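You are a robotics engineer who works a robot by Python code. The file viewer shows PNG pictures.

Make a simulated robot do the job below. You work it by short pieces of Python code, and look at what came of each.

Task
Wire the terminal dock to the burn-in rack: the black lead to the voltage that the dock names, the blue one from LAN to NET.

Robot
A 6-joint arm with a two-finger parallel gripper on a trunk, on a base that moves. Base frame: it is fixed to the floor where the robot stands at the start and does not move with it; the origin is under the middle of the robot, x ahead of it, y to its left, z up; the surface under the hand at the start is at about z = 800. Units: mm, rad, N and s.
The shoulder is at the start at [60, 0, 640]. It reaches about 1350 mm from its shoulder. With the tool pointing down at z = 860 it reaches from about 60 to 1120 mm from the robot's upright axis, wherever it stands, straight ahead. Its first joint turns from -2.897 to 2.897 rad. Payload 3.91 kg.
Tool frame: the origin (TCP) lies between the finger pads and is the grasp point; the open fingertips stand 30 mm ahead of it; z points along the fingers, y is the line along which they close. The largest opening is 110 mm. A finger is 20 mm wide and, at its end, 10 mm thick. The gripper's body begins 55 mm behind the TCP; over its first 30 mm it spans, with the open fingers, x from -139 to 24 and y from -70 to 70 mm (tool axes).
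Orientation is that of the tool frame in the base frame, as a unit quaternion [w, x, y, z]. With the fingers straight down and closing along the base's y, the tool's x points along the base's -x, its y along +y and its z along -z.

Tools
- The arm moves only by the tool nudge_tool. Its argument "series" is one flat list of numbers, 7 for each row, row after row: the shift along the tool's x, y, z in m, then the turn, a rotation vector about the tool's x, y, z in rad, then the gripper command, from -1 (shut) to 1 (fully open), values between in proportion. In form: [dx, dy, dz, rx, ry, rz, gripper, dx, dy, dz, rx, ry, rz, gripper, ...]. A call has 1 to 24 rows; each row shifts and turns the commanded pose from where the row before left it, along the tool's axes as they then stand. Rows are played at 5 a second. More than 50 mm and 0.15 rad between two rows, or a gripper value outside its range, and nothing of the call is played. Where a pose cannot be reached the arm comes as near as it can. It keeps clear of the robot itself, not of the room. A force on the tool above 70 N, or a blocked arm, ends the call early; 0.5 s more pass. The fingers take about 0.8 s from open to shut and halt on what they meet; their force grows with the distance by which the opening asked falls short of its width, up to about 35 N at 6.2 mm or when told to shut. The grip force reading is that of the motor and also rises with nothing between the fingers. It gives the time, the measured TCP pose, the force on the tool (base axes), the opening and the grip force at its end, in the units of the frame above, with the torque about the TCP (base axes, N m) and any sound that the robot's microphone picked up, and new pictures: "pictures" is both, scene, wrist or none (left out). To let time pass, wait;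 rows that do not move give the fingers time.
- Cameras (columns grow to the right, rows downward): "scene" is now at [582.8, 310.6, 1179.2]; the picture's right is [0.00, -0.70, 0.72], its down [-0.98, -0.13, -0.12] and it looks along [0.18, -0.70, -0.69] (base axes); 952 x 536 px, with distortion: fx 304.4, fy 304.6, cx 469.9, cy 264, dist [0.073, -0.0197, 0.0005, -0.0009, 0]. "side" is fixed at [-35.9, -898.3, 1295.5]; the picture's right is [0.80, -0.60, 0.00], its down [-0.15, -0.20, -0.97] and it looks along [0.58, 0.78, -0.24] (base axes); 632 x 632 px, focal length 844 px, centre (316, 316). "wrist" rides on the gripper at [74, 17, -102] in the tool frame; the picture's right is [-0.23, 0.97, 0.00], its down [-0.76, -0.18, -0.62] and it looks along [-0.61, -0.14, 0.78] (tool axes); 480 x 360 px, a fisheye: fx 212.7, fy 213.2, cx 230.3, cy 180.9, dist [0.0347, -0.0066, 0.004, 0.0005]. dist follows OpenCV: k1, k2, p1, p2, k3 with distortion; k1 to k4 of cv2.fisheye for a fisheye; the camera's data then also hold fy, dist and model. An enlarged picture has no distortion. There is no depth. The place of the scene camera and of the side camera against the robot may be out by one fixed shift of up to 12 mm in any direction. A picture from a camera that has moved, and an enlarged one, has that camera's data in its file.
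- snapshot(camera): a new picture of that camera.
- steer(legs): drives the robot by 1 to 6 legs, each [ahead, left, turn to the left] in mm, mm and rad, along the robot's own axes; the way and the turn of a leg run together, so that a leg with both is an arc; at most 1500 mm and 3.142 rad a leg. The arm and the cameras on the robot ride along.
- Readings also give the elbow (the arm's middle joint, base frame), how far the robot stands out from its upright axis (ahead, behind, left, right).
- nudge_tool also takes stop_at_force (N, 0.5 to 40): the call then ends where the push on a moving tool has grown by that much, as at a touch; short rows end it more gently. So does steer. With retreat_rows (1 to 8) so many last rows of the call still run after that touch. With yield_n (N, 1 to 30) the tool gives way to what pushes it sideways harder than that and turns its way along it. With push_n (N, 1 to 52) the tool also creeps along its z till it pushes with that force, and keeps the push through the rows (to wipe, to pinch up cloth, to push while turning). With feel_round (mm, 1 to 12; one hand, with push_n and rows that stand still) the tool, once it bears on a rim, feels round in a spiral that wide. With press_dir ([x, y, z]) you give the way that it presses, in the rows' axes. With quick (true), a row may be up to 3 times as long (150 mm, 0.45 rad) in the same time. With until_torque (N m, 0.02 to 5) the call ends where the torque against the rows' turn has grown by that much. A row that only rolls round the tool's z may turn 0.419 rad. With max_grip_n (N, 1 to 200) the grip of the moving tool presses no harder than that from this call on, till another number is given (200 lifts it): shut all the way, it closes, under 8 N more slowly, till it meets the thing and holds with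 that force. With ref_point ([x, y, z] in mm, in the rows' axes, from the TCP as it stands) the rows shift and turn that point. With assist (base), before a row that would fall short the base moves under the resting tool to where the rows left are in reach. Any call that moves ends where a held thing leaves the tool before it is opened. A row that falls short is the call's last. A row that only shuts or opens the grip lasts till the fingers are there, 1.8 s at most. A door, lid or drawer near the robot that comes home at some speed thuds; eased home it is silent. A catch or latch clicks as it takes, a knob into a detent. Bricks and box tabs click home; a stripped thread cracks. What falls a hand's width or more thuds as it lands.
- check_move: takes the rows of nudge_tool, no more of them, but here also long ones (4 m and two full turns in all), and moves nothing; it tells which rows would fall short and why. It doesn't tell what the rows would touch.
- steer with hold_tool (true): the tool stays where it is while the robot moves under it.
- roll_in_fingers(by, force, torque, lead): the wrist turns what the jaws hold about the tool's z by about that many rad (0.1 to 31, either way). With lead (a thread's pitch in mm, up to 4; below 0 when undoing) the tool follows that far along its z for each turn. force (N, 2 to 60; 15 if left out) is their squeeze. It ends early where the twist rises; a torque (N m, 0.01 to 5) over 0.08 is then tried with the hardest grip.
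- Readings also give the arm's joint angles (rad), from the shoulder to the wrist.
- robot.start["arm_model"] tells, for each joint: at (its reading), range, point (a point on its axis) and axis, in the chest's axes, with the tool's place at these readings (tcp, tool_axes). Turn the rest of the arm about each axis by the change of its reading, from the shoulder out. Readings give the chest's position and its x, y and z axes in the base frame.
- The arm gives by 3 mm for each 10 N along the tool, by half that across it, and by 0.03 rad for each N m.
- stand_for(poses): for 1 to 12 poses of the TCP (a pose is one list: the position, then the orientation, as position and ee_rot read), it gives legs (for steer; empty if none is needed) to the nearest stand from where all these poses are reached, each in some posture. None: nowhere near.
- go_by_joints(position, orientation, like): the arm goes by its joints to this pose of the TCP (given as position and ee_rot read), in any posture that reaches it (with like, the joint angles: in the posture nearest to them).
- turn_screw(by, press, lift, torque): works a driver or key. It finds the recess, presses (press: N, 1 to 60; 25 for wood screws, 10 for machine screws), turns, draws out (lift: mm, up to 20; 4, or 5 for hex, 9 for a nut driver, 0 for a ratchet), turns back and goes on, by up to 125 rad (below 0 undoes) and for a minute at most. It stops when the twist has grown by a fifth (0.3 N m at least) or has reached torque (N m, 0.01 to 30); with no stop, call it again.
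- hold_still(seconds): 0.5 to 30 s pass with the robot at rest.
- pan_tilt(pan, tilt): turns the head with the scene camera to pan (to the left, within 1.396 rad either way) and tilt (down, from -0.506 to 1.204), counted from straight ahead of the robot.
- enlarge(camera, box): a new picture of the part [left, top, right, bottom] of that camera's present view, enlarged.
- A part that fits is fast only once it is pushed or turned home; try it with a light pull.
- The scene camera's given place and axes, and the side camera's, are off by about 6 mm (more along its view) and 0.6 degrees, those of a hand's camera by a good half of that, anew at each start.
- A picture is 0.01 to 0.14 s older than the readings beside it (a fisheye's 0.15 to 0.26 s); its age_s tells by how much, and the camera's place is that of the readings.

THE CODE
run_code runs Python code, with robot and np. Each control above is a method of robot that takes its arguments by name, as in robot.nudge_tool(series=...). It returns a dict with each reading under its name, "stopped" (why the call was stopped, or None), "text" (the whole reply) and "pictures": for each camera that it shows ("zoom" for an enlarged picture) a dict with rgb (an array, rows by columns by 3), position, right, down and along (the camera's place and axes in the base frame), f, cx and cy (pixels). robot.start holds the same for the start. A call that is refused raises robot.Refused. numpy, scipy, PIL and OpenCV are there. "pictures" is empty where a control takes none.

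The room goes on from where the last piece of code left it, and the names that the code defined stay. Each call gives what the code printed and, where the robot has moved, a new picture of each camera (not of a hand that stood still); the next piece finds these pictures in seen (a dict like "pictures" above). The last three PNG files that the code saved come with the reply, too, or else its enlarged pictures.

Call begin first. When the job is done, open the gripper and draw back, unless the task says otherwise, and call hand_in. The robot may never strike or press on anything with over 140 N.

Request:
begin()

```text
The code runs in /workdir/runs/start0.
time: 0.0
position: [454.0, 383.8, 1119.9]
ee_rot: [0.0, 0.0, 1.0, -0.001]
wrist_force: [0.6, -0.4, -0.1]
ft_torque: [-0.02, 0.06, 0.01]
width: 110.1
grip_force: 0.1
joint angles: [-0.773, -0.068, 0.0, 1.553, 0.0, 1.655, 0.773]
elbow: [63.5, 4.1, 1231.7]
robot x, y, heading: [-3.7, -0.9, -0.002]
stands out: [595.0, 305.0, 453.0, 305.0]
chest position: [61.1, 0.7, 639.6]
chest axes: [[1.0, 0.0, -0.0022], [0.0, 1.0, -0.0012], [0.0022, 0.0012, 1.0]]
head pan, tilt: [-0.796, -0.178]
at 0 s; pictures: scene, wrist, side
```

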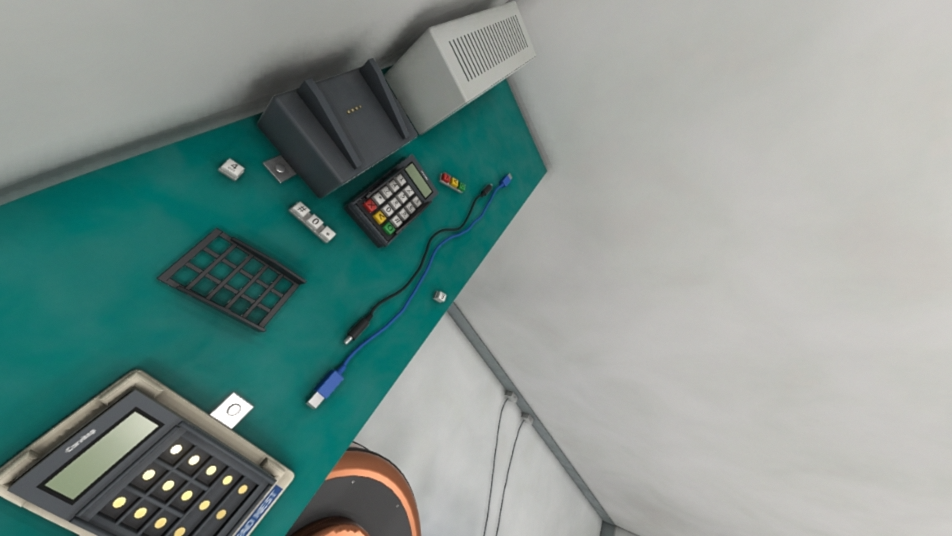

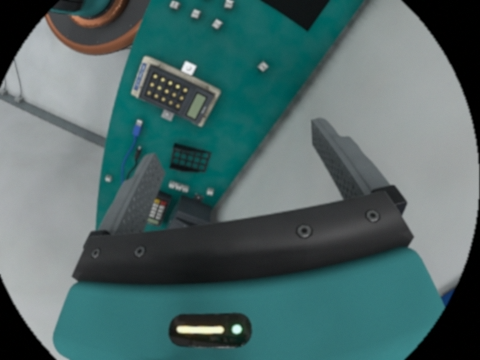

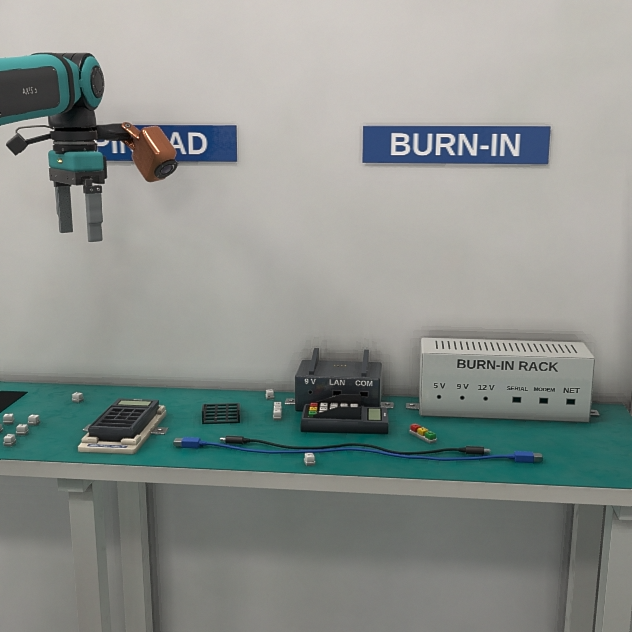

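```python
import numpy as np
from PIL import Image
for k,v in robot.start.items():
    if k not in('pictures',): print(k, v)
for k,p in robot.start['pictures'].items():
    print(k,{a:b for a,b in p.items() if a!='rgb'})
r=robot.enlarge(camera='side',box=[280,330,420,470])
Image.fromarray(r['pictures']['zoom']['rgb']).save('a.png')
print({a:b for a,b in r['pictures']['zoom'].items() if a!='rgb'}, r['pictures']['zoom']['rgb'].shape)
r=robot.enlarge(camera='side',box=[410,310,610,510])
Image.fromarray(r['pictures']['zoom']['rgb']).save('b.png')
r=robot.enlarge(camera='side',box=[160,370,300,510])
Image.fromarray(r['pictures']['zoom']['rgb']).save('c.png')
```

```text
stopped None
text time: 0.0
position: [454.0, 383.8, 1119.9]
ee_rot: [0.0, 0.0, 1.0, -0.001]
wrist_force: [0.6, -0.4, -0.1]
ft_torque: [-0.02, 0.06, 0.01]
width: 110.1
grip_force: 0.1
joint angles: [-0.773, -0.068, 0.0, 1.553, 0.0, 1.655, 0.773]
elbow: [63.5, 4.1, 1231.7]
robot x, y, heading: [-3.7, -0.9, -0.002]
stands out: [595.0, 305.0, 453.0, 305.0]
chest position: [61.1, 0.7, 639.6]
chest axes: [[1.0, 0.0, -0.0022], [0.0, 1.0, -0.0012], [0.0022, 0.0012, 1.0]]
head pan, tilt: [-0.796, -0.178]
time 0.0
position [454.0, 383.8, 1119.9]
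ee_rot [0.0, 0.0, 1.0, -0.001]
wrist_force [0.6, -0.4, -0.1]
ft_torque [-0.02, 0.06, 0.01]
width 110.1
grip_force 0.1
joint angles [-0.773, -0.068, 0.0, 1.553, 0.0, 1.655, 0.773]
elbow [63.5, 4.1, 1231.7]
robot x, y, heading [-3.7, -0.9, -0.002]
stands out [595.0, 305.0, 453.0, 305.0]
chest position [61.1, 0.7, 639.6]
chest axes [[1.0, 0.0, -0.0022], [0.0, 1.0, -0.0012], [0.0022, 0.0012, 1.0]]
head pan, tilt [-0.796, -0.178]
arm_model {'at': [-0.77318, -0.06859, 0.0, 1.55387, -0.00052, 1.6551, 0.77318], 'range': [[-2.86234, 2.86234], [-1.46608, 2.05949], [0.0, 0.0], [0.03491, 2.56563], [-2.86234, 2.86234], [-2.00713, 2.00713], [-3.00197, 3.00197]], 'point': [[-1.1, -0.6, -149.3], [-1.4, -0.8, 0.7], [-10.5, -9.5, 178.0], [1.3, 2.4, 595.2], [123.2, 121.4, 656.7], [388.4, 380.3, 689.3], [388.7, 380.4, 619.3]], 'axis': [[0.0022, 0.0012, -1.0], [-0.6984, 0.7157, -0.0007], [0.0, 0.0, 0.0], [-0.6984, 0.7157, -0.0007], [0.7129, 0.6957, 0.0878], [-0.6983, 0.7158, -0.0013], [0.0035, 0.0016, -1.0]], 'slides': [False, False, False, False, False, False, False], 'tcp': [389.2, 380.6, 484.3], 'tool_axes': [[-1.0, 0.0001, -0.0035], [0.0001, 1.0, 0.0016], [0.0035, 0.0016, -1.0]]}
scene {'position': array([ 582.8,  310.6, 1179.2]), 'right': array([ 5.000e-04, -6.986e-01,  7.155e-01]), 'down': array([-0.9844, -0.1264, -0.1227]), 'along': array([ 0.1762, -0.7042, -0.6878]), 'f': 304.4, 'cx': 469.9, 'cy': 264.0, 'fy': 304.6, 'dist': array([ 0.073 , -0.0197,  0.0005, -0.0009,  0.    ]), 'model': 'radial', 'age_s': 0.042}
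wrist {'position': array([ 379.4,  400.2, 1222.1]), 'right': array([2.277e-01, 9.737e-01, 1.000e-04]), 'down': array([ 0.7613, -0.1781,  0.6235]), 'along': array([ 0.6071, -0.142 , -0.7819]), 'f': 212.7, 'cx': 230.3, 'cy': 180.9, 'fy': 213.2, 'dist': array([ 0.0347, -0.0066,  0.004 ,  0.0005]), 'model': 'fisheye', 'age_s': 0.248}
side {'position': array([ -35.9, -898.3, 1295.5]), 'right': array([ 0.8012, -0.5984,  0.    ]), 'down': array([-0.1461, -0.1957, -0.9697]), 'along': array([ 0.5803,  0.777 , -0.2442]), 'f': 843.9, 'cx': 316.0, 'cy': 316.0, 'age_s': 0.122}
{'position': array([ -35.9, -898.3, 1295.5]), 'right': array([ 0.8012, -0.5984,  0.    ]), 'down': array([-0.1461, -0.1957, -0.9697]), 'along': array([ 0.5803,  0.777 , -0.2442]), 'f': 3809.6, 'cx': 162.5, 'cy': -63.2, 'age_s': 0.122} (632, 632, 3)
at 0 s; pictures: a.png, b.png, c.png
```

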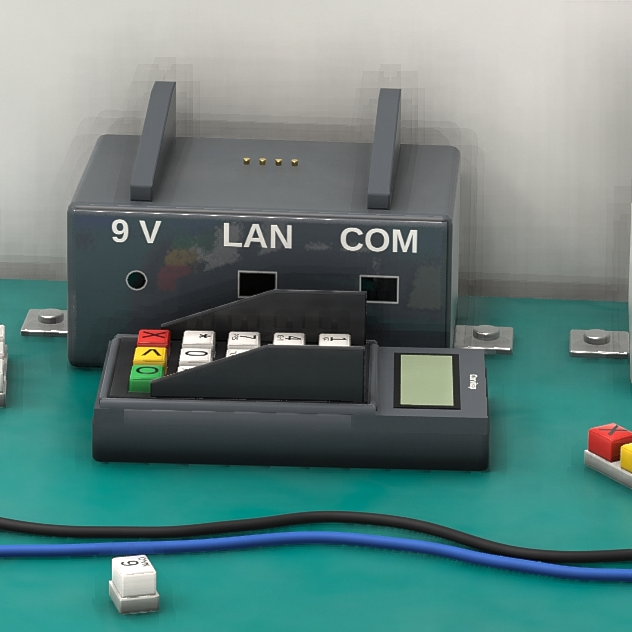

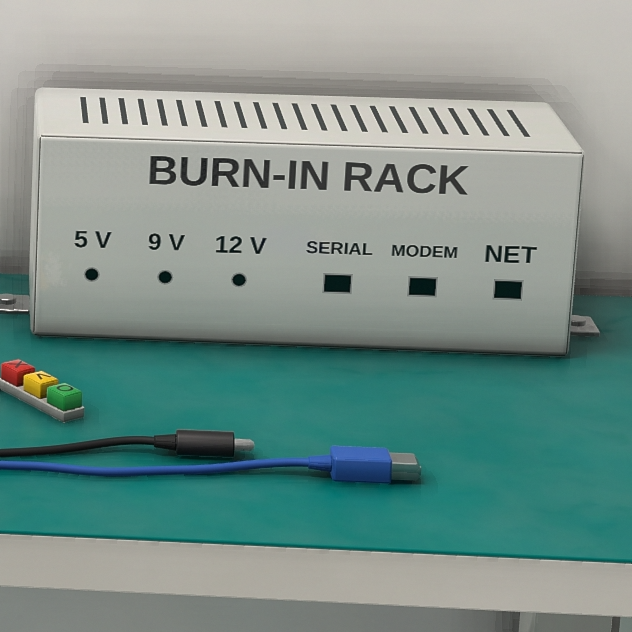

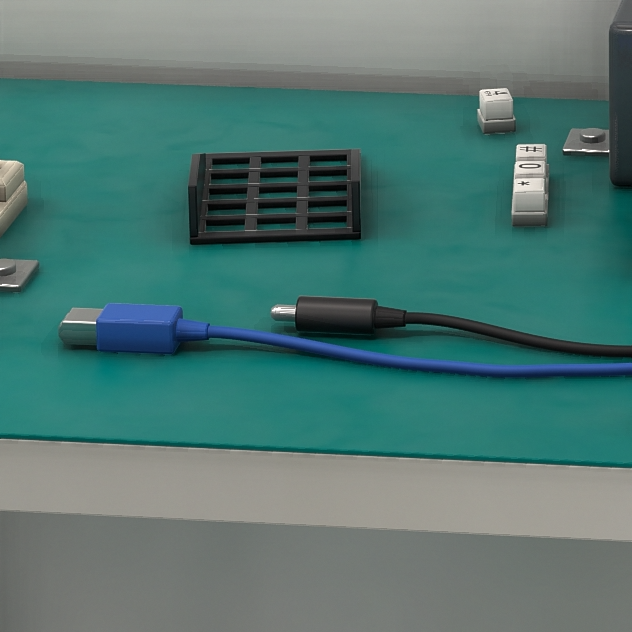

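```python
import cv2
from scipy.spatial.transform import Rotation as Rot
np.set_printoptions(precision=3,suppress=True,linewidth=160)
def ray(c,u,v):
    f=c['f']; fy=c.get('fy',f)
    K=np.array([[f,0,c['cx']],[0,fy,c['cy']],[0,0,1.]])
    p=np.array([[[u,v]]],float)
    if c.get('model')=='fisheye':
        q=cv2.fisheye.undistortPoints(p,K,np.array(c['dist'],float).reshape(4,1))[0,0]
    elif c.get('model')=='radial':
        q=cv2.undistortPointsIter(p,K,np.array(c['dist'],float),None,None,(3,100,1e-9))[0,0]
    else: q=((u-c['cx'])/f,(v-c['cy'])/fy)
    d=np.array(c['right'])*q[0]+np.array(c['down'])*q[1]+np.array(c['along'])
    return np.array(c['position'],float),d/np.linalg.norm(d)
def onz(c,u,v,z):
    o,d=ray(c,u,v); return o+d*(z-o[2])/d[2]
def onplane(c,u,v,p,n):
    o,d=ray(c,u,v); return o+d*np.dot(np.array(p)-o,n)/np.dot(d,n)
def proj(c,P):
    P=np.atleast_2d(np.array(P,float))-np.array(c['position'])
    X=np.stack([P@np.array(c['right']),P@np.array(c['down']),P@np.array(c['along'])],1)
    f=c['f']; fy=c.get('fy',f)
    K=np.array([[f,0,c['cx']],[0,fy,c['cy']],[0,0,1.]])
    if c.get('model')=='fisheye':
        return cv2.fisheye.projectPoints(X[:,None],np.zeros(3),np.zeros(3),K,np.array(c['dist'],float).reshape(4,1))[0][:,0]
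    D=np.array(c['dist'],float) if c.get('model')=='radial' else np.zeros(5)
    return cv2.projectPoints(X[:,None],np.zeros(3),np.zeros(3),K,D)[0][:,0]
def tri(obs):
    A=np.zeros((3,3));b=np.zeros(3);rs=[]
    for c,u,v in obs:
        o,d=ray(c,u,v);M=np.eye(3)-np.outer(d,d);A+=M;b+=M@o;rs.append((o,M))
    P=np.linalg.solve(A,b)
    return P,[round(float(np.linalg.norm(M@(P-o))),2) for o,M in rs]
def zoom(cam,box,name=None):
    r=robot.enlarge(camera=cam,box=[int(b) for b in box]); z=r['pictures']['zoom']
    if name: Image.fromarray(z['rgb']).save(name)
    return z
S0=robot.start['pictures']
sd=S0['side'];sc=S0['scene']
for n,a,b in [('blueL tip',(175,443),(312,403)),('blackL tip',(220,440),(346,342)),('blueR tip',(543,458),(510,175)),('key9',(310,455),(440,296)),('dockTLfront',(296,376),(322,197)),('keyA',(269,391),(231,167)),('pins',(340,365),(354,109))]:
    print(n,tri([(sd,*a),(sc,*b)]), onz(sd,*a,805), onz(sc,*b,805))
z1=zoom('scene',[240,40,460,260],'a.png')
z2=zoom('scene',[280,280,420,420],'b.png')
z3=zoom('scene',[420,130,540,250],'c.png')
print(z1['rgb'].shape)
```

```text
blueL tip (array([496.569, 170.433, 804.163]), [2.47, 2.47]) [497.744 167.272 805.   ] [494.557 171.847 805.   ]
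blackL tip (array([557.147, 139.537, 803.981]), [1.37, 1.37]) [557.353 137.178 805.   ] [556.023 140.69  805.   ]
blueR tip (array([ 891.753, -196.989,  805.613]), [0.1, 0.1]) [ 892.716 -196.197  805.   ] [ 892.377 -197.944  805.   ]
key9 (array([620.136,  -1.336, 811.228]), [2.91, 2.91]) [632.646  11.271 805.   ] [618.204  -4.451 805.   ]
dockTLfront (array([722.237, 191.378, 852.697]), [13.14, 13.14]) [827.052 319.19  805.   ] [727.872 182.157 805.   ]
keyA (array([731.673, 267.139, 809.78 ]), [0.61, 0.61]) [740.119 278.933 805.   ] [732.984 266.849 805.   ]
pins (array([817.257, 175.776, 864.384]), [0.06, 0.06]) [934.643 323.637 805.   ] [861.565 150.303 805.   ]
(537, 952, 3)
at 0 s; pictures: a.png, b.png, c.png
```

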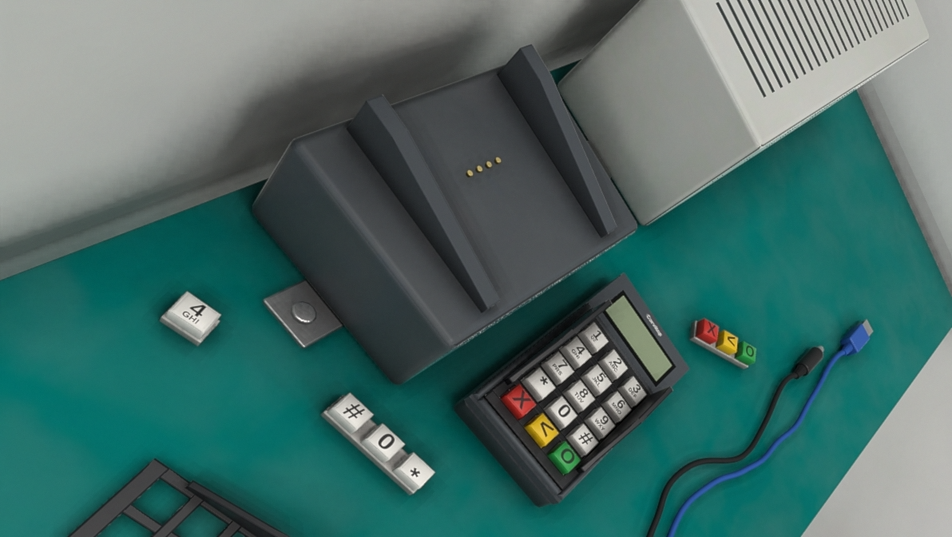

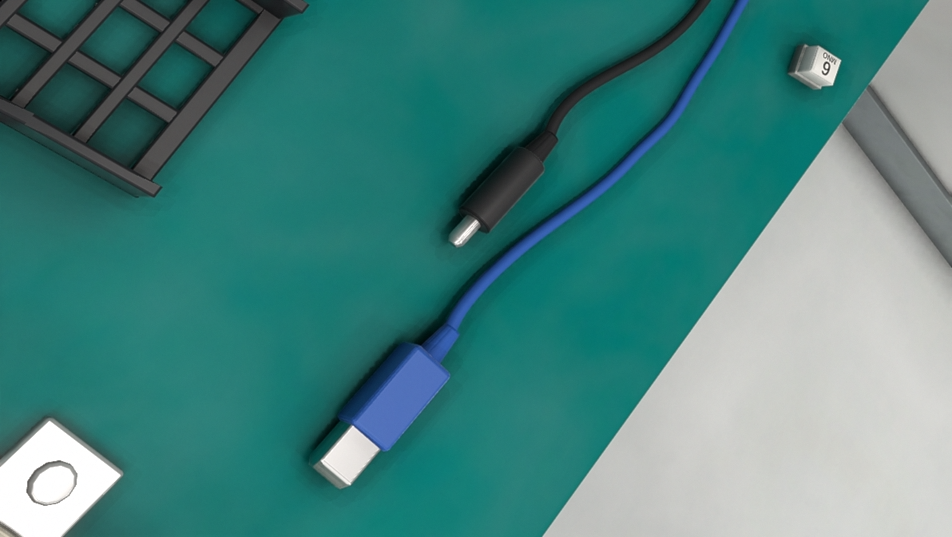

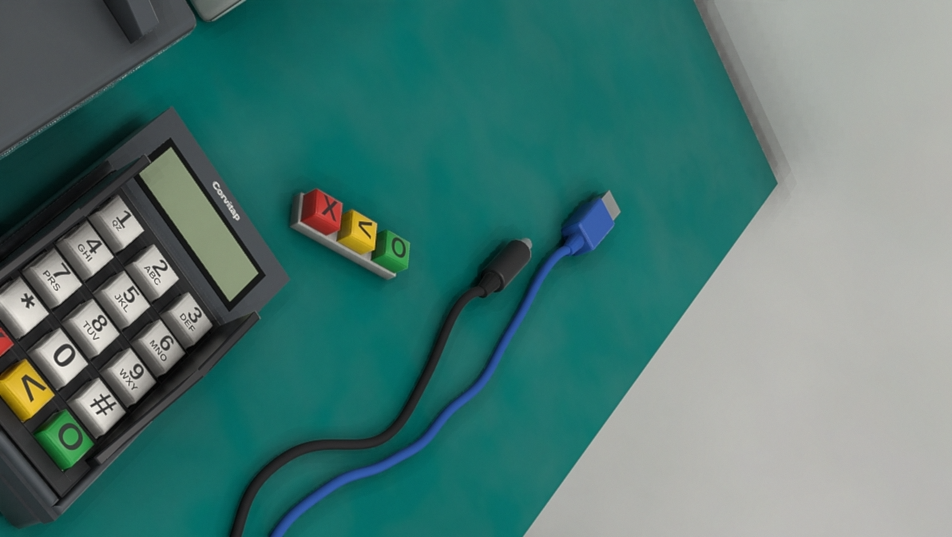

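```python
e=[onz(sc,*p,800) for p in [(290,533),(353,441),(449,305),(548,171)]]
print(np.array(e))
e2=[onz(sd,*p,800) for p in [(0,459),(300,473),(631,488)]]
print(np.array(e2))
for E in (e,e2):
    d=E[-1]-E[0]; print(np.arctan2(d[1],d[0]))
print('dock FL bottom',onz(z1,397,384,800),'dock BL',onz(z1,251,210,800),'rack FL', onz(z1,645,226,800))
za=zoom('side',[280,330,420,470]);zb=zoom('side',[410,310,610,510]);zc=zoom('side',[160,370,300,510])
print('dock FL',onz(za,72,366,800),'rack FL',onz(zb,32,334,800),'rack FR',onz(zb,568,355,800))
print('pad',onz(za,94,461,800),onz(za,488,471,800))
print(onz(z1,456,407,800),onz(z1,541,506,800))
```

```text
[[ 376.629  177.017  800.   ]
 [ 442.401  119.629  800.   ]
 [ 604.912  -28.339  800.   ]
 [ 966.097 -371.597  800.   ]]
[[ 274.041  275.702  800.   ]
 [ 591.847  -20.812  800.   ]
 [ 916.863 -322.156  800.   ]]
-0.74951578192825
-0.7491726450920511
dock FL bottom [727.619 182.711 800.   ] dock BL [789.448 250.103 800.   ] rack FL [879.731  37.957 800.   ]
dock FL [727.864 179.995 800.   ] rack FL [878.305  40.998 800.   ] rack FR [1075.487 -143.328  800.   ]
pad [680.248 100.009 800.   ] [782.951  11.994 800.   ]
[723.704 153.006 800.   ] [679.739 101.951 800.   ]
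at 0 s; pictures: 008_zoom.png, 009_zoom.png, 010_zoom.png
```

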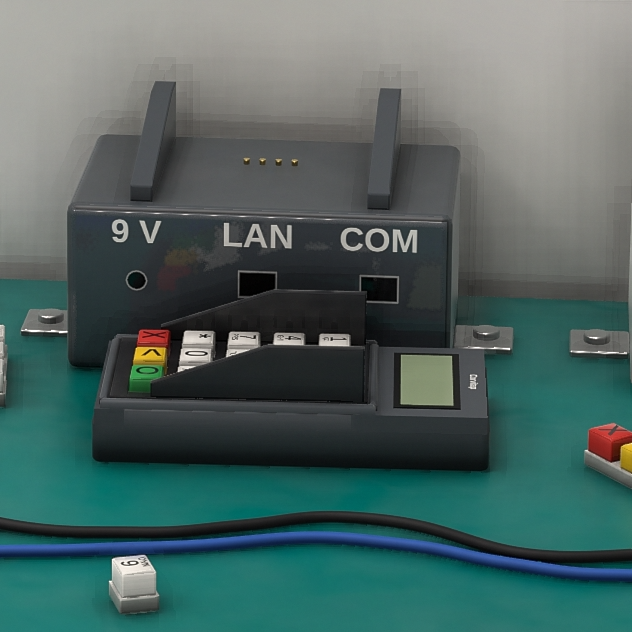

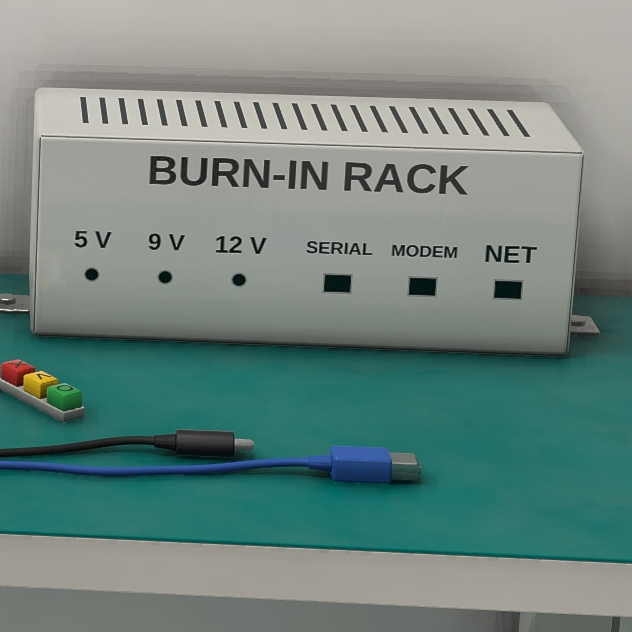

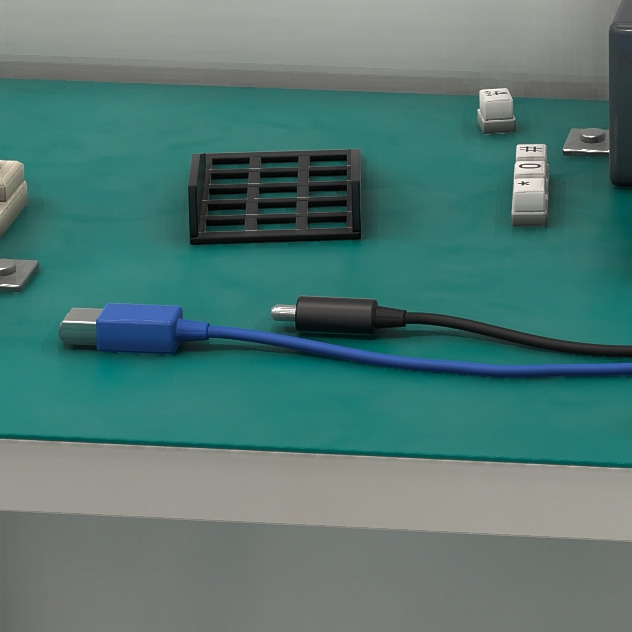

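```python
th=-0.75
U=np.array([np.cos(th),np.sin(th),0]);V=np.array([-np.sin(th),np.cos(th),0]);Z=np.array([0,0,1.])
BM=np.stack([U,V,Z],1)  # bench->base
def B(p): return np.array(p)@BM
def W(b): return BM@np.array(b,float)
fp=W([0,628.5,0])
for n,c,p in [('d9V',za,(136,280)),('LAN',za,(257,284)),('COM',za,(379,289)),('dTL',za,(70,207)),('dTR',za,(455,218)),('r5',zb,(91.5,274)),('r9',zb,(165,277)),('r12',zb,(239,280)),('SER',zb,(337,283.5)),('MOD',zb,(422,286.5)),('NET',zb,(508,289.5)),('rTL',zb,(41,136)),('rTR',zb,(582,153)),('COMtl',za,(360,276)),('COMbr',za,(398,303)),('NETtl',zb,(494,281)),('NETbr',zb,(522,298.5))]:
    print(n,B(onplane(c,*p,fp,V)))
print('pad',B(onz(za,94,461,800)),B(onz(za,488,471,800)),B(onz(z1,456,407,800)),B(onz(z1,541,506,800)))
for n,o in [('pad FRtop',[(za,488,419),(z3,290,281)]),('pad BRtop',[(za,485,348),(z3,171,107)]),('shieldF R',[(za,364,349),(z3,260,314)]),('shieldB R',[(za,365,293),(z3,171,140)]),
 ('blueL tip',[(zc,60,327),(z2,325,478)]),('blueL boot end',[(zc,208,331),(z2,452,327)]),('blackL tip',[(zc,272,313),(z2,454,244)]),('blackL bootend',[(zc,406,318),(z2,551,134)]),
 ('blackR tip',[(zb,254,445),(z3,530,240)]),('blackR boot',[(zb,155,441),(z3,474,292)]),('blueR tip',[(zb,421,468),(z3,613,203)]),('blueR boot',[(zb,309,462),(z3,560,252)]),('redkey',[(zb,17,365),(z3,326,204)]),('greenkey',[(zb,65,389),(z3,397,246)]),
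 ]:
    P,e=tri(o);print(n,B(P),e)
print('wall',B(onz(sc,120,160,800)),B(onz(sd,100,385,800)))
print('tcp',B(robot.start['position']))
```

```text
d9V [433.567 628.5   834.06 ]
LAN [477.916 628.5   834.204]
COM [522.334 628.5   833.977]
dTL [409.412 628.5   861.201]
dTR [549.327 628.5   862.018]
r5 [644.024 628.5   834.033]
r9 [681.323 628.5   833.847]
r12 [718.662 628.5   833.672]
SER [767.773 628.5   833.696]
MOD [810.067 628.5   833.736]
NET [852.576 628.5   833.795]
rTL [616.031 628.5   907.032]
rTR [883.212 628.5   906.863]
COMtl [515.377 628.5   838.69 ]
COMbr [529.302 628.5   828.877]
NETtl [845.373 628.5   838.057]
NETbr [859.801 628.5   829.264]
pad [429.559 536.859 800.   ] [564.701 542.466 800.   ] [425.231 605.258 800.   ] [427.864 537.933 800.   ]
pad FRtop [563.848 542.38  818.498] [0.63, 0.63]
pad BRtop [561.073 612.297 818.422] [0.5, 0.5]
shieldF R [521.54 546.15 841.18] [0.03, 0.03]
shieldB R [521.883 604.226 844.253] [4.6, 4.6]
blueL tip [243.976 463.378 804.842] [3.0, 3.0]
blueL boot end [294.242 464.171 805.054] [2.52, 2.52]
blackL tip [311.807 481.927 804.759] [2.5, 2.5]
blackL bootend [357.489 482.613 804.601] [2.07, 2.07]
blackR tip [714.331 480.571 805.969] [0.03, 0.03]
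blackR boot [668.302 482.525 803.574] [1.84, 1.84]
blueR tip [786.563 461.776 806.044] [0.22, 0.22]
blueR boot [736.24  464.689 803.733] [2.14, 2.14]
redkey [606.352 553.05  812.306] [0.16, 0.16]
greenkey [628.687 522.704 812.612] [0.26, 0.26]
wall [294.219 731.934 800.   ] [ 38.726 722.12  800.   ]
tcp [  70.574  590.286 1119.9  ]
at 0 s; pictures: none, as the robot has not moved
```

```python
zoom('side',[0,40,210,250],'a.png')
zw=zoom('scene',[100,40,400,200],'b.png')
zoom('side',[520,300,632,440],'c.png')
```

```text
at 0 s; pictures: a.png, b.png, c.png
```

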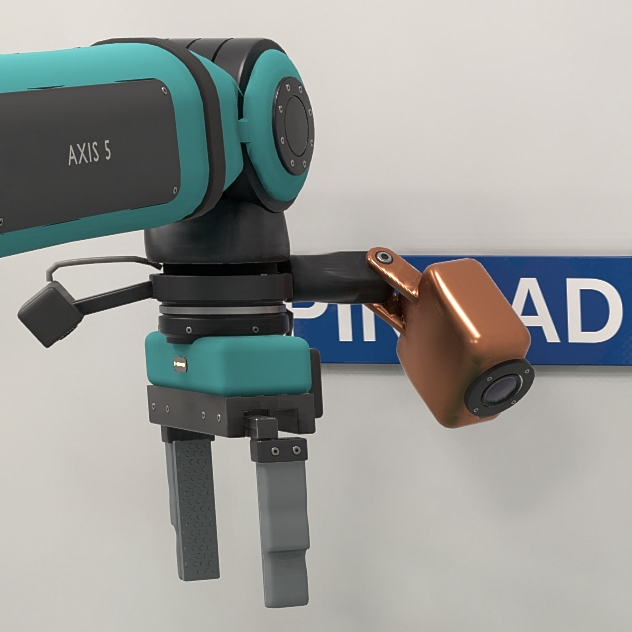

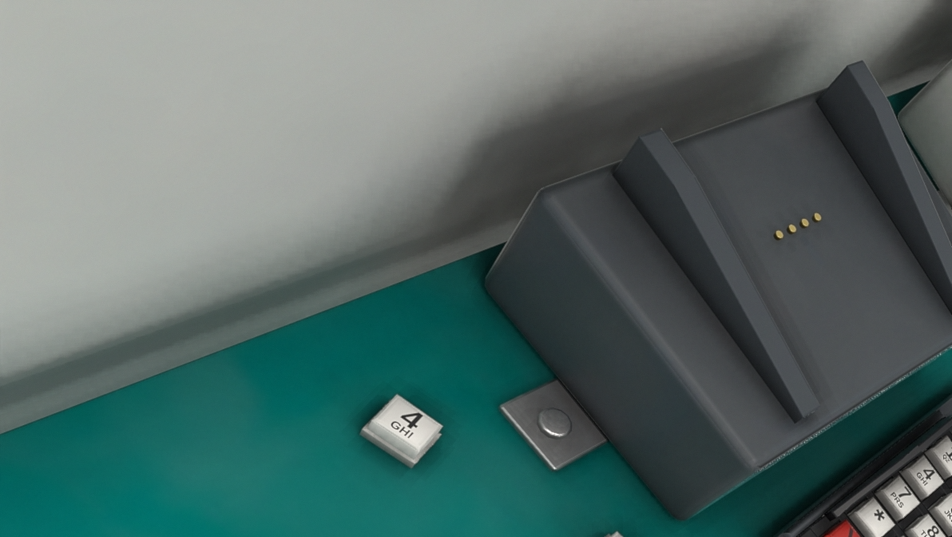

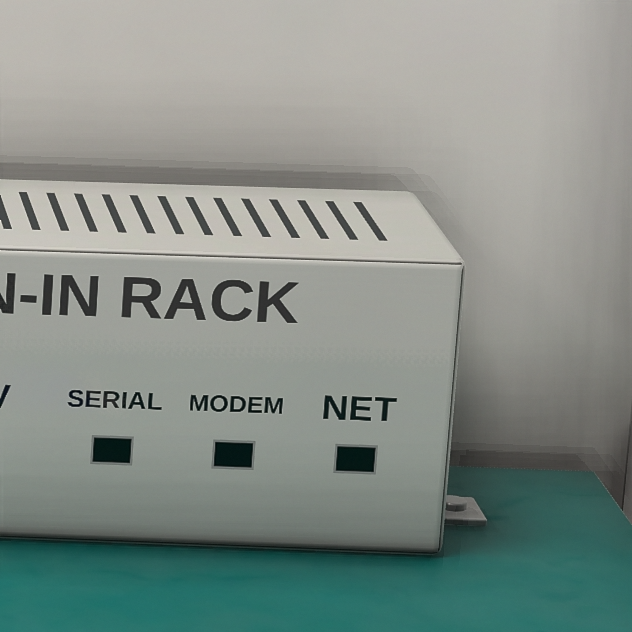

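```python
def RofQ(q): return Rot.from_quat([q[1],q[2],q[3],q[0]]).as_matrix()
last={}
def upd(r):
    global last
    if 'position' in r: last=r
    return r
def pose(r=None):
    r=r or last
    return np.array(r['position'],float),RofQ(r['ee_rot'])
def intool(c,r=None):
    p,R=pose(r)
    return dict(pos=R.T@(c['position']-p),right=R.T@c['right'],down=R.T@c['down'],along=R.T@c['along'])
r=upd(robot.pan_tilt(pan=0,tilt=0.8))
print(r['text']); print(intool(r['pictures']['scene']))
zoom('side',[0,40,210,250],'a.png')
```

```text
time: 1.5
position: [454.1, 383.9, 1119.5]
ee_rot: [0.0, 0.0, 1.0, -0.001]
wrist_force: [0.0, -0.2, 0.3]
ft_torque: [0.01, 0.04, 0.04]
width: 110.1
grip_force: 0.0
joint angles: [-0.773, -0.068, 0.0, 1.553, 0.0, 1.656, 0.773]
elbow: [63.5, 4.1, 1231.7]
robot x, y, heading: [-3.7, -0.9, -0.002]
stands out: [564.0, 305.0, 454.0, 305.0]
chest position: [61.1, 0.7, 639.6]
chest axes: [[1.0, 0.0, -0.0022], [0.0, 1.0, -0.0012], [0.0022, 0.0012, 1.0]]
head pan, tilt: [-0.216, 0.532]
cut short: leg 1
{'pos': array([-52.   , -23.155, -27.254]), 'right': array([-0.   , -0.977, -0.214]), 'down': array([ 0.861,  0.109, -0.497]), 'along': array([ 0.509, -0.185,  0.841])}
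at 1 s; pictures: scene, wrist, side, a.png
```

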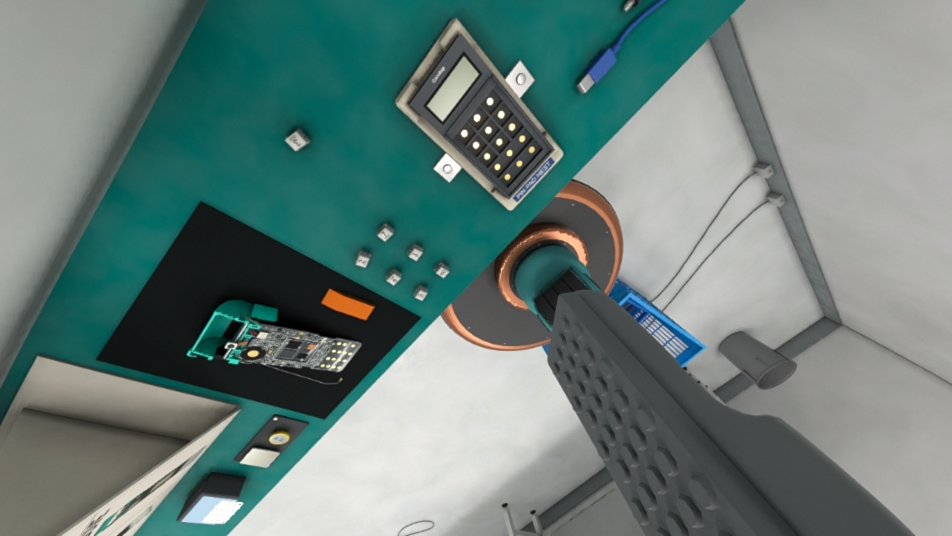

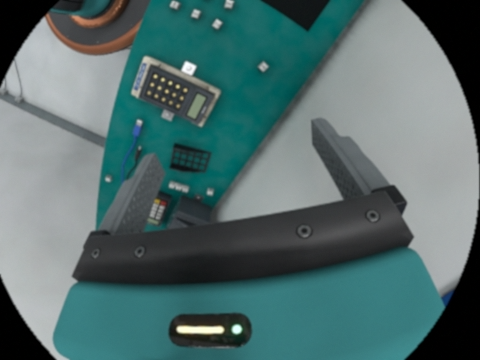

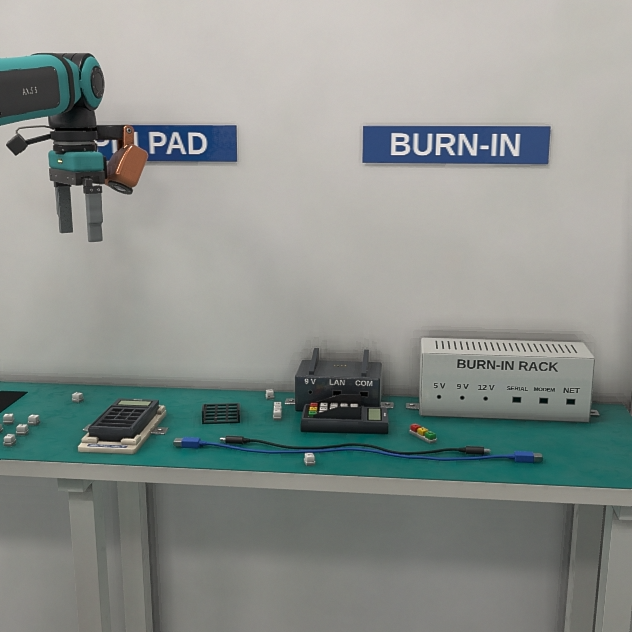

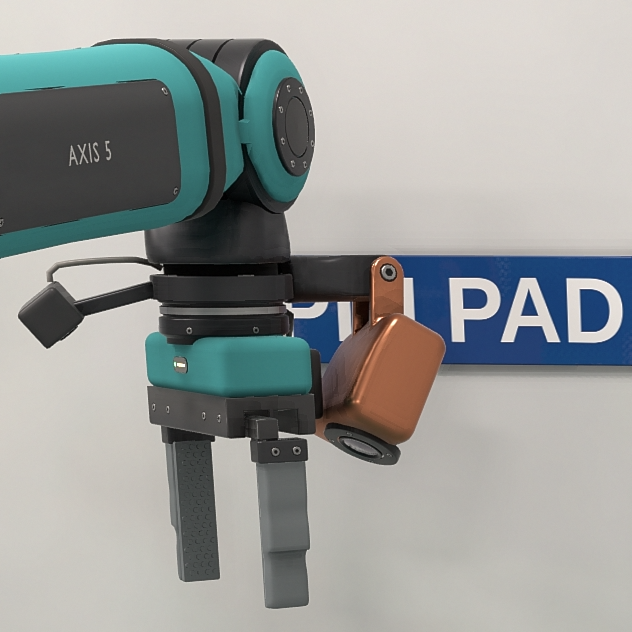

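```python
r=upd(robot.pan_tilt(pan=-0.216,tilt=0.3))
print(r['text'][-120:])
r=upd(robot.pan_tilt(pan=0,tilt=0.38))
print(r['text'][-120:]); print(intool(r['pictures']['scene']))
zoom('side',[0,40,210,250],'a.png')
def Rtool(yaw_b,lean=0.0):
    # yaw_b: angle of tool x in bench frame (0=+U, 90deg=+V); lean: about tool y
    a=np.radians(yaw_b)
    x=U*np.cos(a)+V*np.sin(a); z=-Z; y=np.cross(z,x)
    return np.stack([x,y,z],1)@Rot.from_rotvec([0,np.radians(lean),0]).as_matrix()
def yawof(R):
    x=B(R[:,0]); return np.degrees(np.arctan2(x[1],x[0]))
def rows_to(p0,R0,p1,R1,g,step=30,astep=0.12,nmin=1):
    rv=Rot.from_matrix(R0.T@R1).as_rotvec()
    n=int(max(nmin,np.ceil(np.linalg.norm(p1-p0)/step),np.ceil(np.linalg.norm(rv)/astep)))
    rows=[];R=R0.copy();dR=Rot.from_rotvec(rv/n).as_matrix()
    for i in range(n):
        rows.append(list(R.T@(p1-p0)/n/1000)+list(rv/n)+[g]);R=R@dR
    return rows
def flat(rows): return [float(x) for r in rows for x in r]
def st(r=None):
    r=r or last; p,R=pose(r)
    print('t',r['time'],'B',B(p),'yaw %.1f'%yawof(R),'z',B(R[:,2]),'F',B(r['wrist_force']),'T',B(r['ft_torque']),'w',r['width'],'g',r['grip_force'],'q',r['joint angles'],'stop',r['stopped'])
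p,R=pose()
rows=rows_to(p,R,W([480,520,1050]),Rtool(90),1)
print(len(rows)); print(robot.check_move(series=flat(rows))['text'])
```

```text
.7, 639.6]
chest axes: [[1.0, 0.0, -0.0022], [0.0, 1.0, -0.0012], [0.0022, 0.0012, 1.0]]
head pan, tilt: [-0.216, 0.302]
 0.7, 639.6]
chest axes: [[1.0, 0.0, -0.0022], [0.0, 1.0, -0.0012], [0.0022, 0.0012, 1.0]]
head pan, tilt: [0.002, 0.38]
{'pos': array([-68.3  ,  -0.342, -20.999]), 'right': array([ 0.   , -1.   ,  0.001]), 'down': array([ 0.928, -0.   , -0.373]), 'along': array([0.373, 0.001, 0.928])}
20
every row is in reach
at 4 s; pictures: scene, wrist, side, a.png
```

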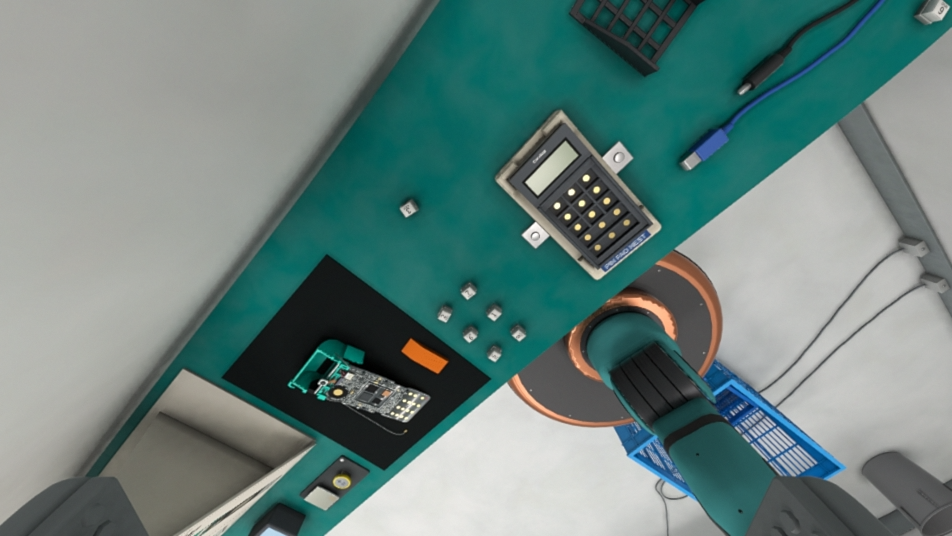

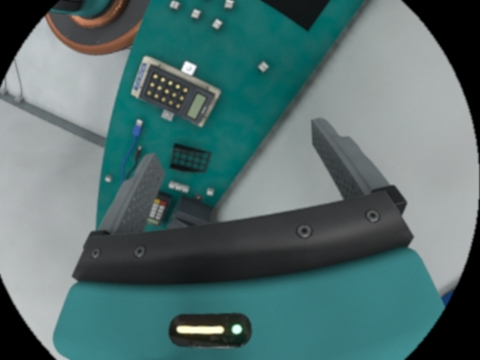

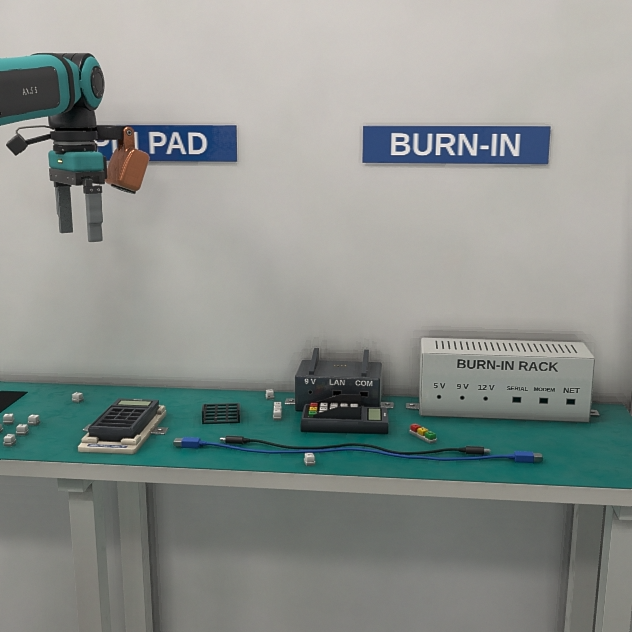

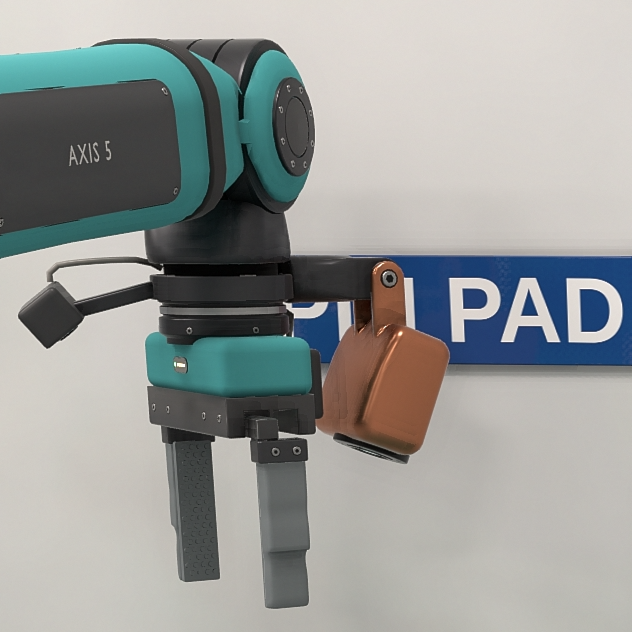

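```python
r=upd(robot.pan_tilt(pan=0,tilt=0.46))
print(r['text'][-60:]); print(intool(r['pictures']['scene']))
G=1.0
def go(b,R1=None,g=None,step=30,astep=0.12,pic='none',hold=0,quiet=False,**kw):
    global G
    if g is not None: G=g
    p,R=pose()
    if R1 is None: R1=R
    rows=rows_to(p,R,W(b),R1,G,step,astep)+[[0]*6+[G]]*hold
    for i in range(0,len(rows),24):
        r=upd(robot.nudge_tool(series=flat(rows[i:i+24]),pictures=pic if i+24>=len(rows) else 'none',**kw))
        if r['stopped']: break
    if not quiet or r['stopped']: st(r)
    return r
r=go([480,520,1050],Rtool(90))
r=go([480,540,1000],Rtool(90),pic='both')
views=[(last,r['pictures'])]
```

```text
0012], [0.0022, 0.0012, 1.0]]
head pan, tilt: [0.002, 0.461]
{'pos': array([-59.6  ,  -0.345, -22.699]), 'right': array([ 0.   , -1.   ,  0.001]), 'down': array([ 0.895, -0.   , -0.446]), 'along': array([0.447, 0.001, 0.895])}
t 9.5 B [ 481.629  519.479 1051.2  ] yaw 90.1 z [-0.006  0.001 -1.   ] F [-0.838  0.313 -0.6  ] T [-0.036 -0.02   0.   ] w 110.1 g 0.1 q [-0.079, 0.086, 0.0, 1.511, 0.003, 1.545, 2.398] stop None
t 10.9 B [480.765 539.038 997.5  ] yaw 90.0 z [ 0.  0. -1.] F [ 0.326 -0.79  -0.1  ] T [-0.013  0.029 -0.01 ] w 110.1 g 0.1 q [-0.099, 0.106, 0.0, 1.583, 0.0, 1.449, 2.419] stop None
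at 11 s; pictures: scene, wrist, side
```

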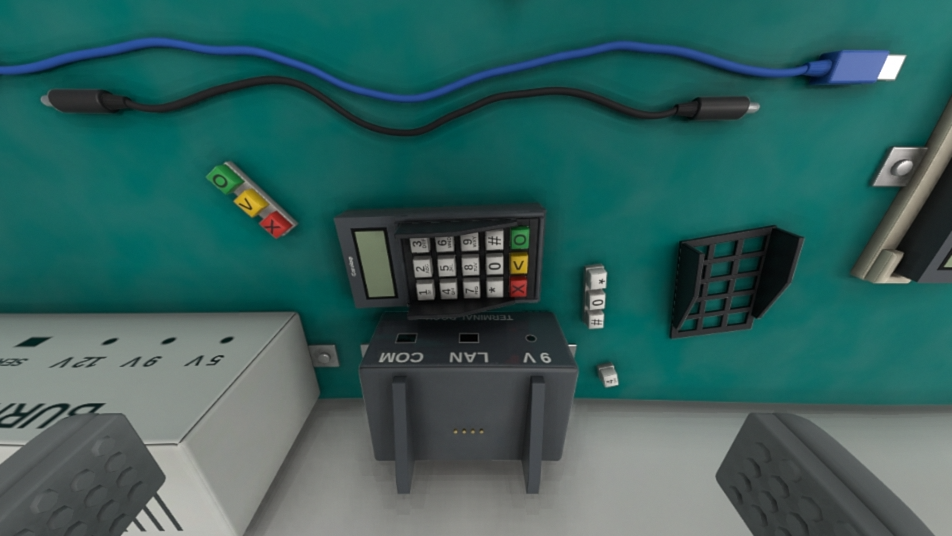

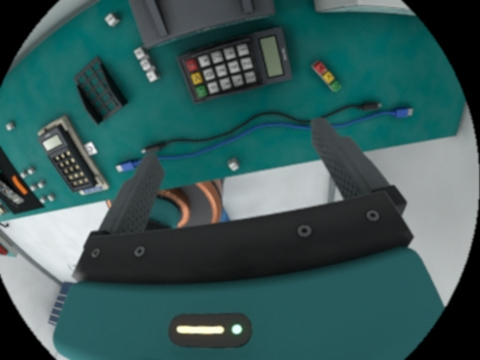

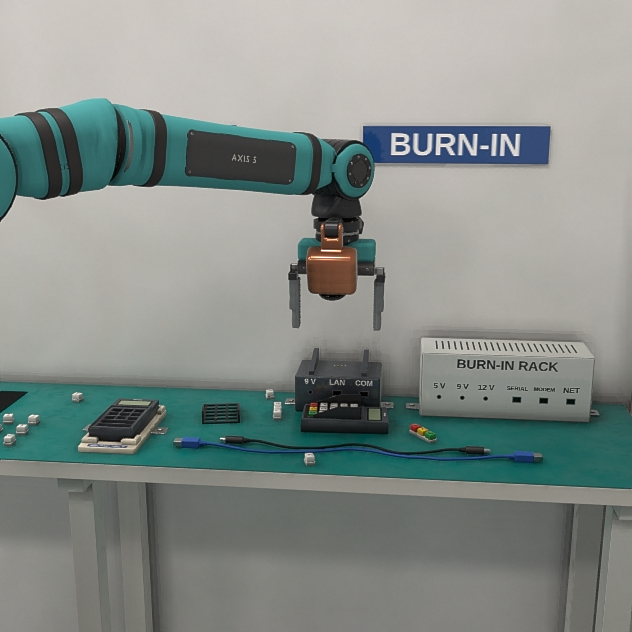

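```python
def settle(t=0.5):
    return upd(robot.hold_still(seconds=t))
def snap(cam='scene'):
    return robot.snapshot(camera=cam)['pictures'][cam]
def goto(b,R1=None,tol=0.4,**kw):
    kw.setdefault('quiet',True)
    r=go(b,R1,hold=2,**kw)
    if r['stopped']: return r
    settle()
    for i in range(2):
        p,R=pose()
        e=np.linalg.norm(p-W(b)); a=0 if R1 is None else np.linalg.norm(Rot.from_matrix(R.T@R1).as_rotvec())
        if e<tol and a<0.004: break
        r=go(b,R1,hold=2,quiet=True); settle()
    st(); return last
settle()
views=[]
def addview():
    c=snap('scene'); w=snap('wrist'); views.append(dict(r=last,scene=c,wrist=w))
addview()
for b,yaw,lean in [([400,520,980],120,0),([420,500,980],180,0),([540,560,980],180,0),([560,520,980],60,0),([600,520,980],15,0),([560,500,960],90,15),([480,480,940],90,25),([480,560,960],90,0)]:
    goto(b,Rtool(yaw,lean),tol=2); addview()
ims=[cv2.resize(v['scene']['rgb'],(476,268),interpolation=cv2.INTER_AREA) for v in views]
Image.fromarray(np.vstack([np.hstack(ims[i:i+3]) for i in (0,3,6)])).save('a.png')
```

```text
t 15.8 B [399.435 520.126 978.7  ] yaw 120.1 z [-0.008  0.003 -1.   ] F [ 0.848 -0.03  -0.4  ] T [0.015 0.014 0.01 ] w 110.1 g 0.0 q [-0.182, 0.0, 0.0, 1.737, 0.007, 1.405, 1.979] stop None
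t 21.0 B [420.194 500.924 977.3  ] yaw -179.7 z [-0.003  0.003 -1.   ] F [-0.994 -0.106 -0.1  ] T [ 0.013 -0.029  0.01 ] w 110.1 g 0.0 q [-0.134, -0.005, 0.0, 1.747, 0.003, 1.398, 0.878] stop None
t 23.1 B [539.644 559.312 980.8  ] yaw 179.8 z [ 0.  0. -1.] F [ 0.722  0.399 -1.2  ] T [ 0.007 -0.007 -0.02 ] w 110.1 g 0.1 q [-0.058, 0.201, 0.0, 1.496, -0.002, 1.44, 0.812] stop None
t 29.1 B [560.818 519.859 979.4  ] yaw 60.1 z [-0.001 -0.002 -1.   ] F [-0.682  0.732  0.4  ] T [ 0.    0.   -0.02] w 110.1 g 0.0 q [0.003, 0.18, 0.0, 1.522, 0.002, 1.436, 2.84] stop None
t 32.5 B [575.674 515.795 979.9  ] yaw 48.9 z [-0.006  0.008 -1.   ] F [ 0.893  1.242 -0.3  ] T [ 0.008  0.035 -0.01 ] w 110.1 g 0.0 q [0.024, 0.194, 0.0, 1.506, 0.012, 1.435, 3.011] stop None
t 37.4 B [560.011 501.067 958.7  ] yaw 90.2 z [ 0.006  0.253 -0.968] F [0.03  0.848 0.   ] T [0.007 0.007 0.02 ] w 110.1 g 0.0 q [0.08, 0.103, 0.0, 1.669, 0.211, 1.208, 2.18] stop None
t 41.6 B [481.314 478.594 938.9  ] yaw 90.3 z [-0.007  0.422 -0.907] F [ 0.273 -0.293  0.3  ] T [-0.015 -0.028  0.03 ] w 110.1 g 0.1 q [0.073, -0.045, 0.0, 1.895, 0.393, 1.042, 2.086] stop None
t 45.9 B [480.499 561.477 958.9  ] yaw 90.4 z [ 0.003  0.003 -1.   ] F [-0.702  0.166 -0.8  ] T [ 0.006 -0.021 -0.01 ] w 110.1 g 0.1 q [-0.124, 0.138, 0.0, 1.616, 0.0, 1.379, 2.438] stop None
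at 46 s; pictures: scene, wrist, side, a.png
```

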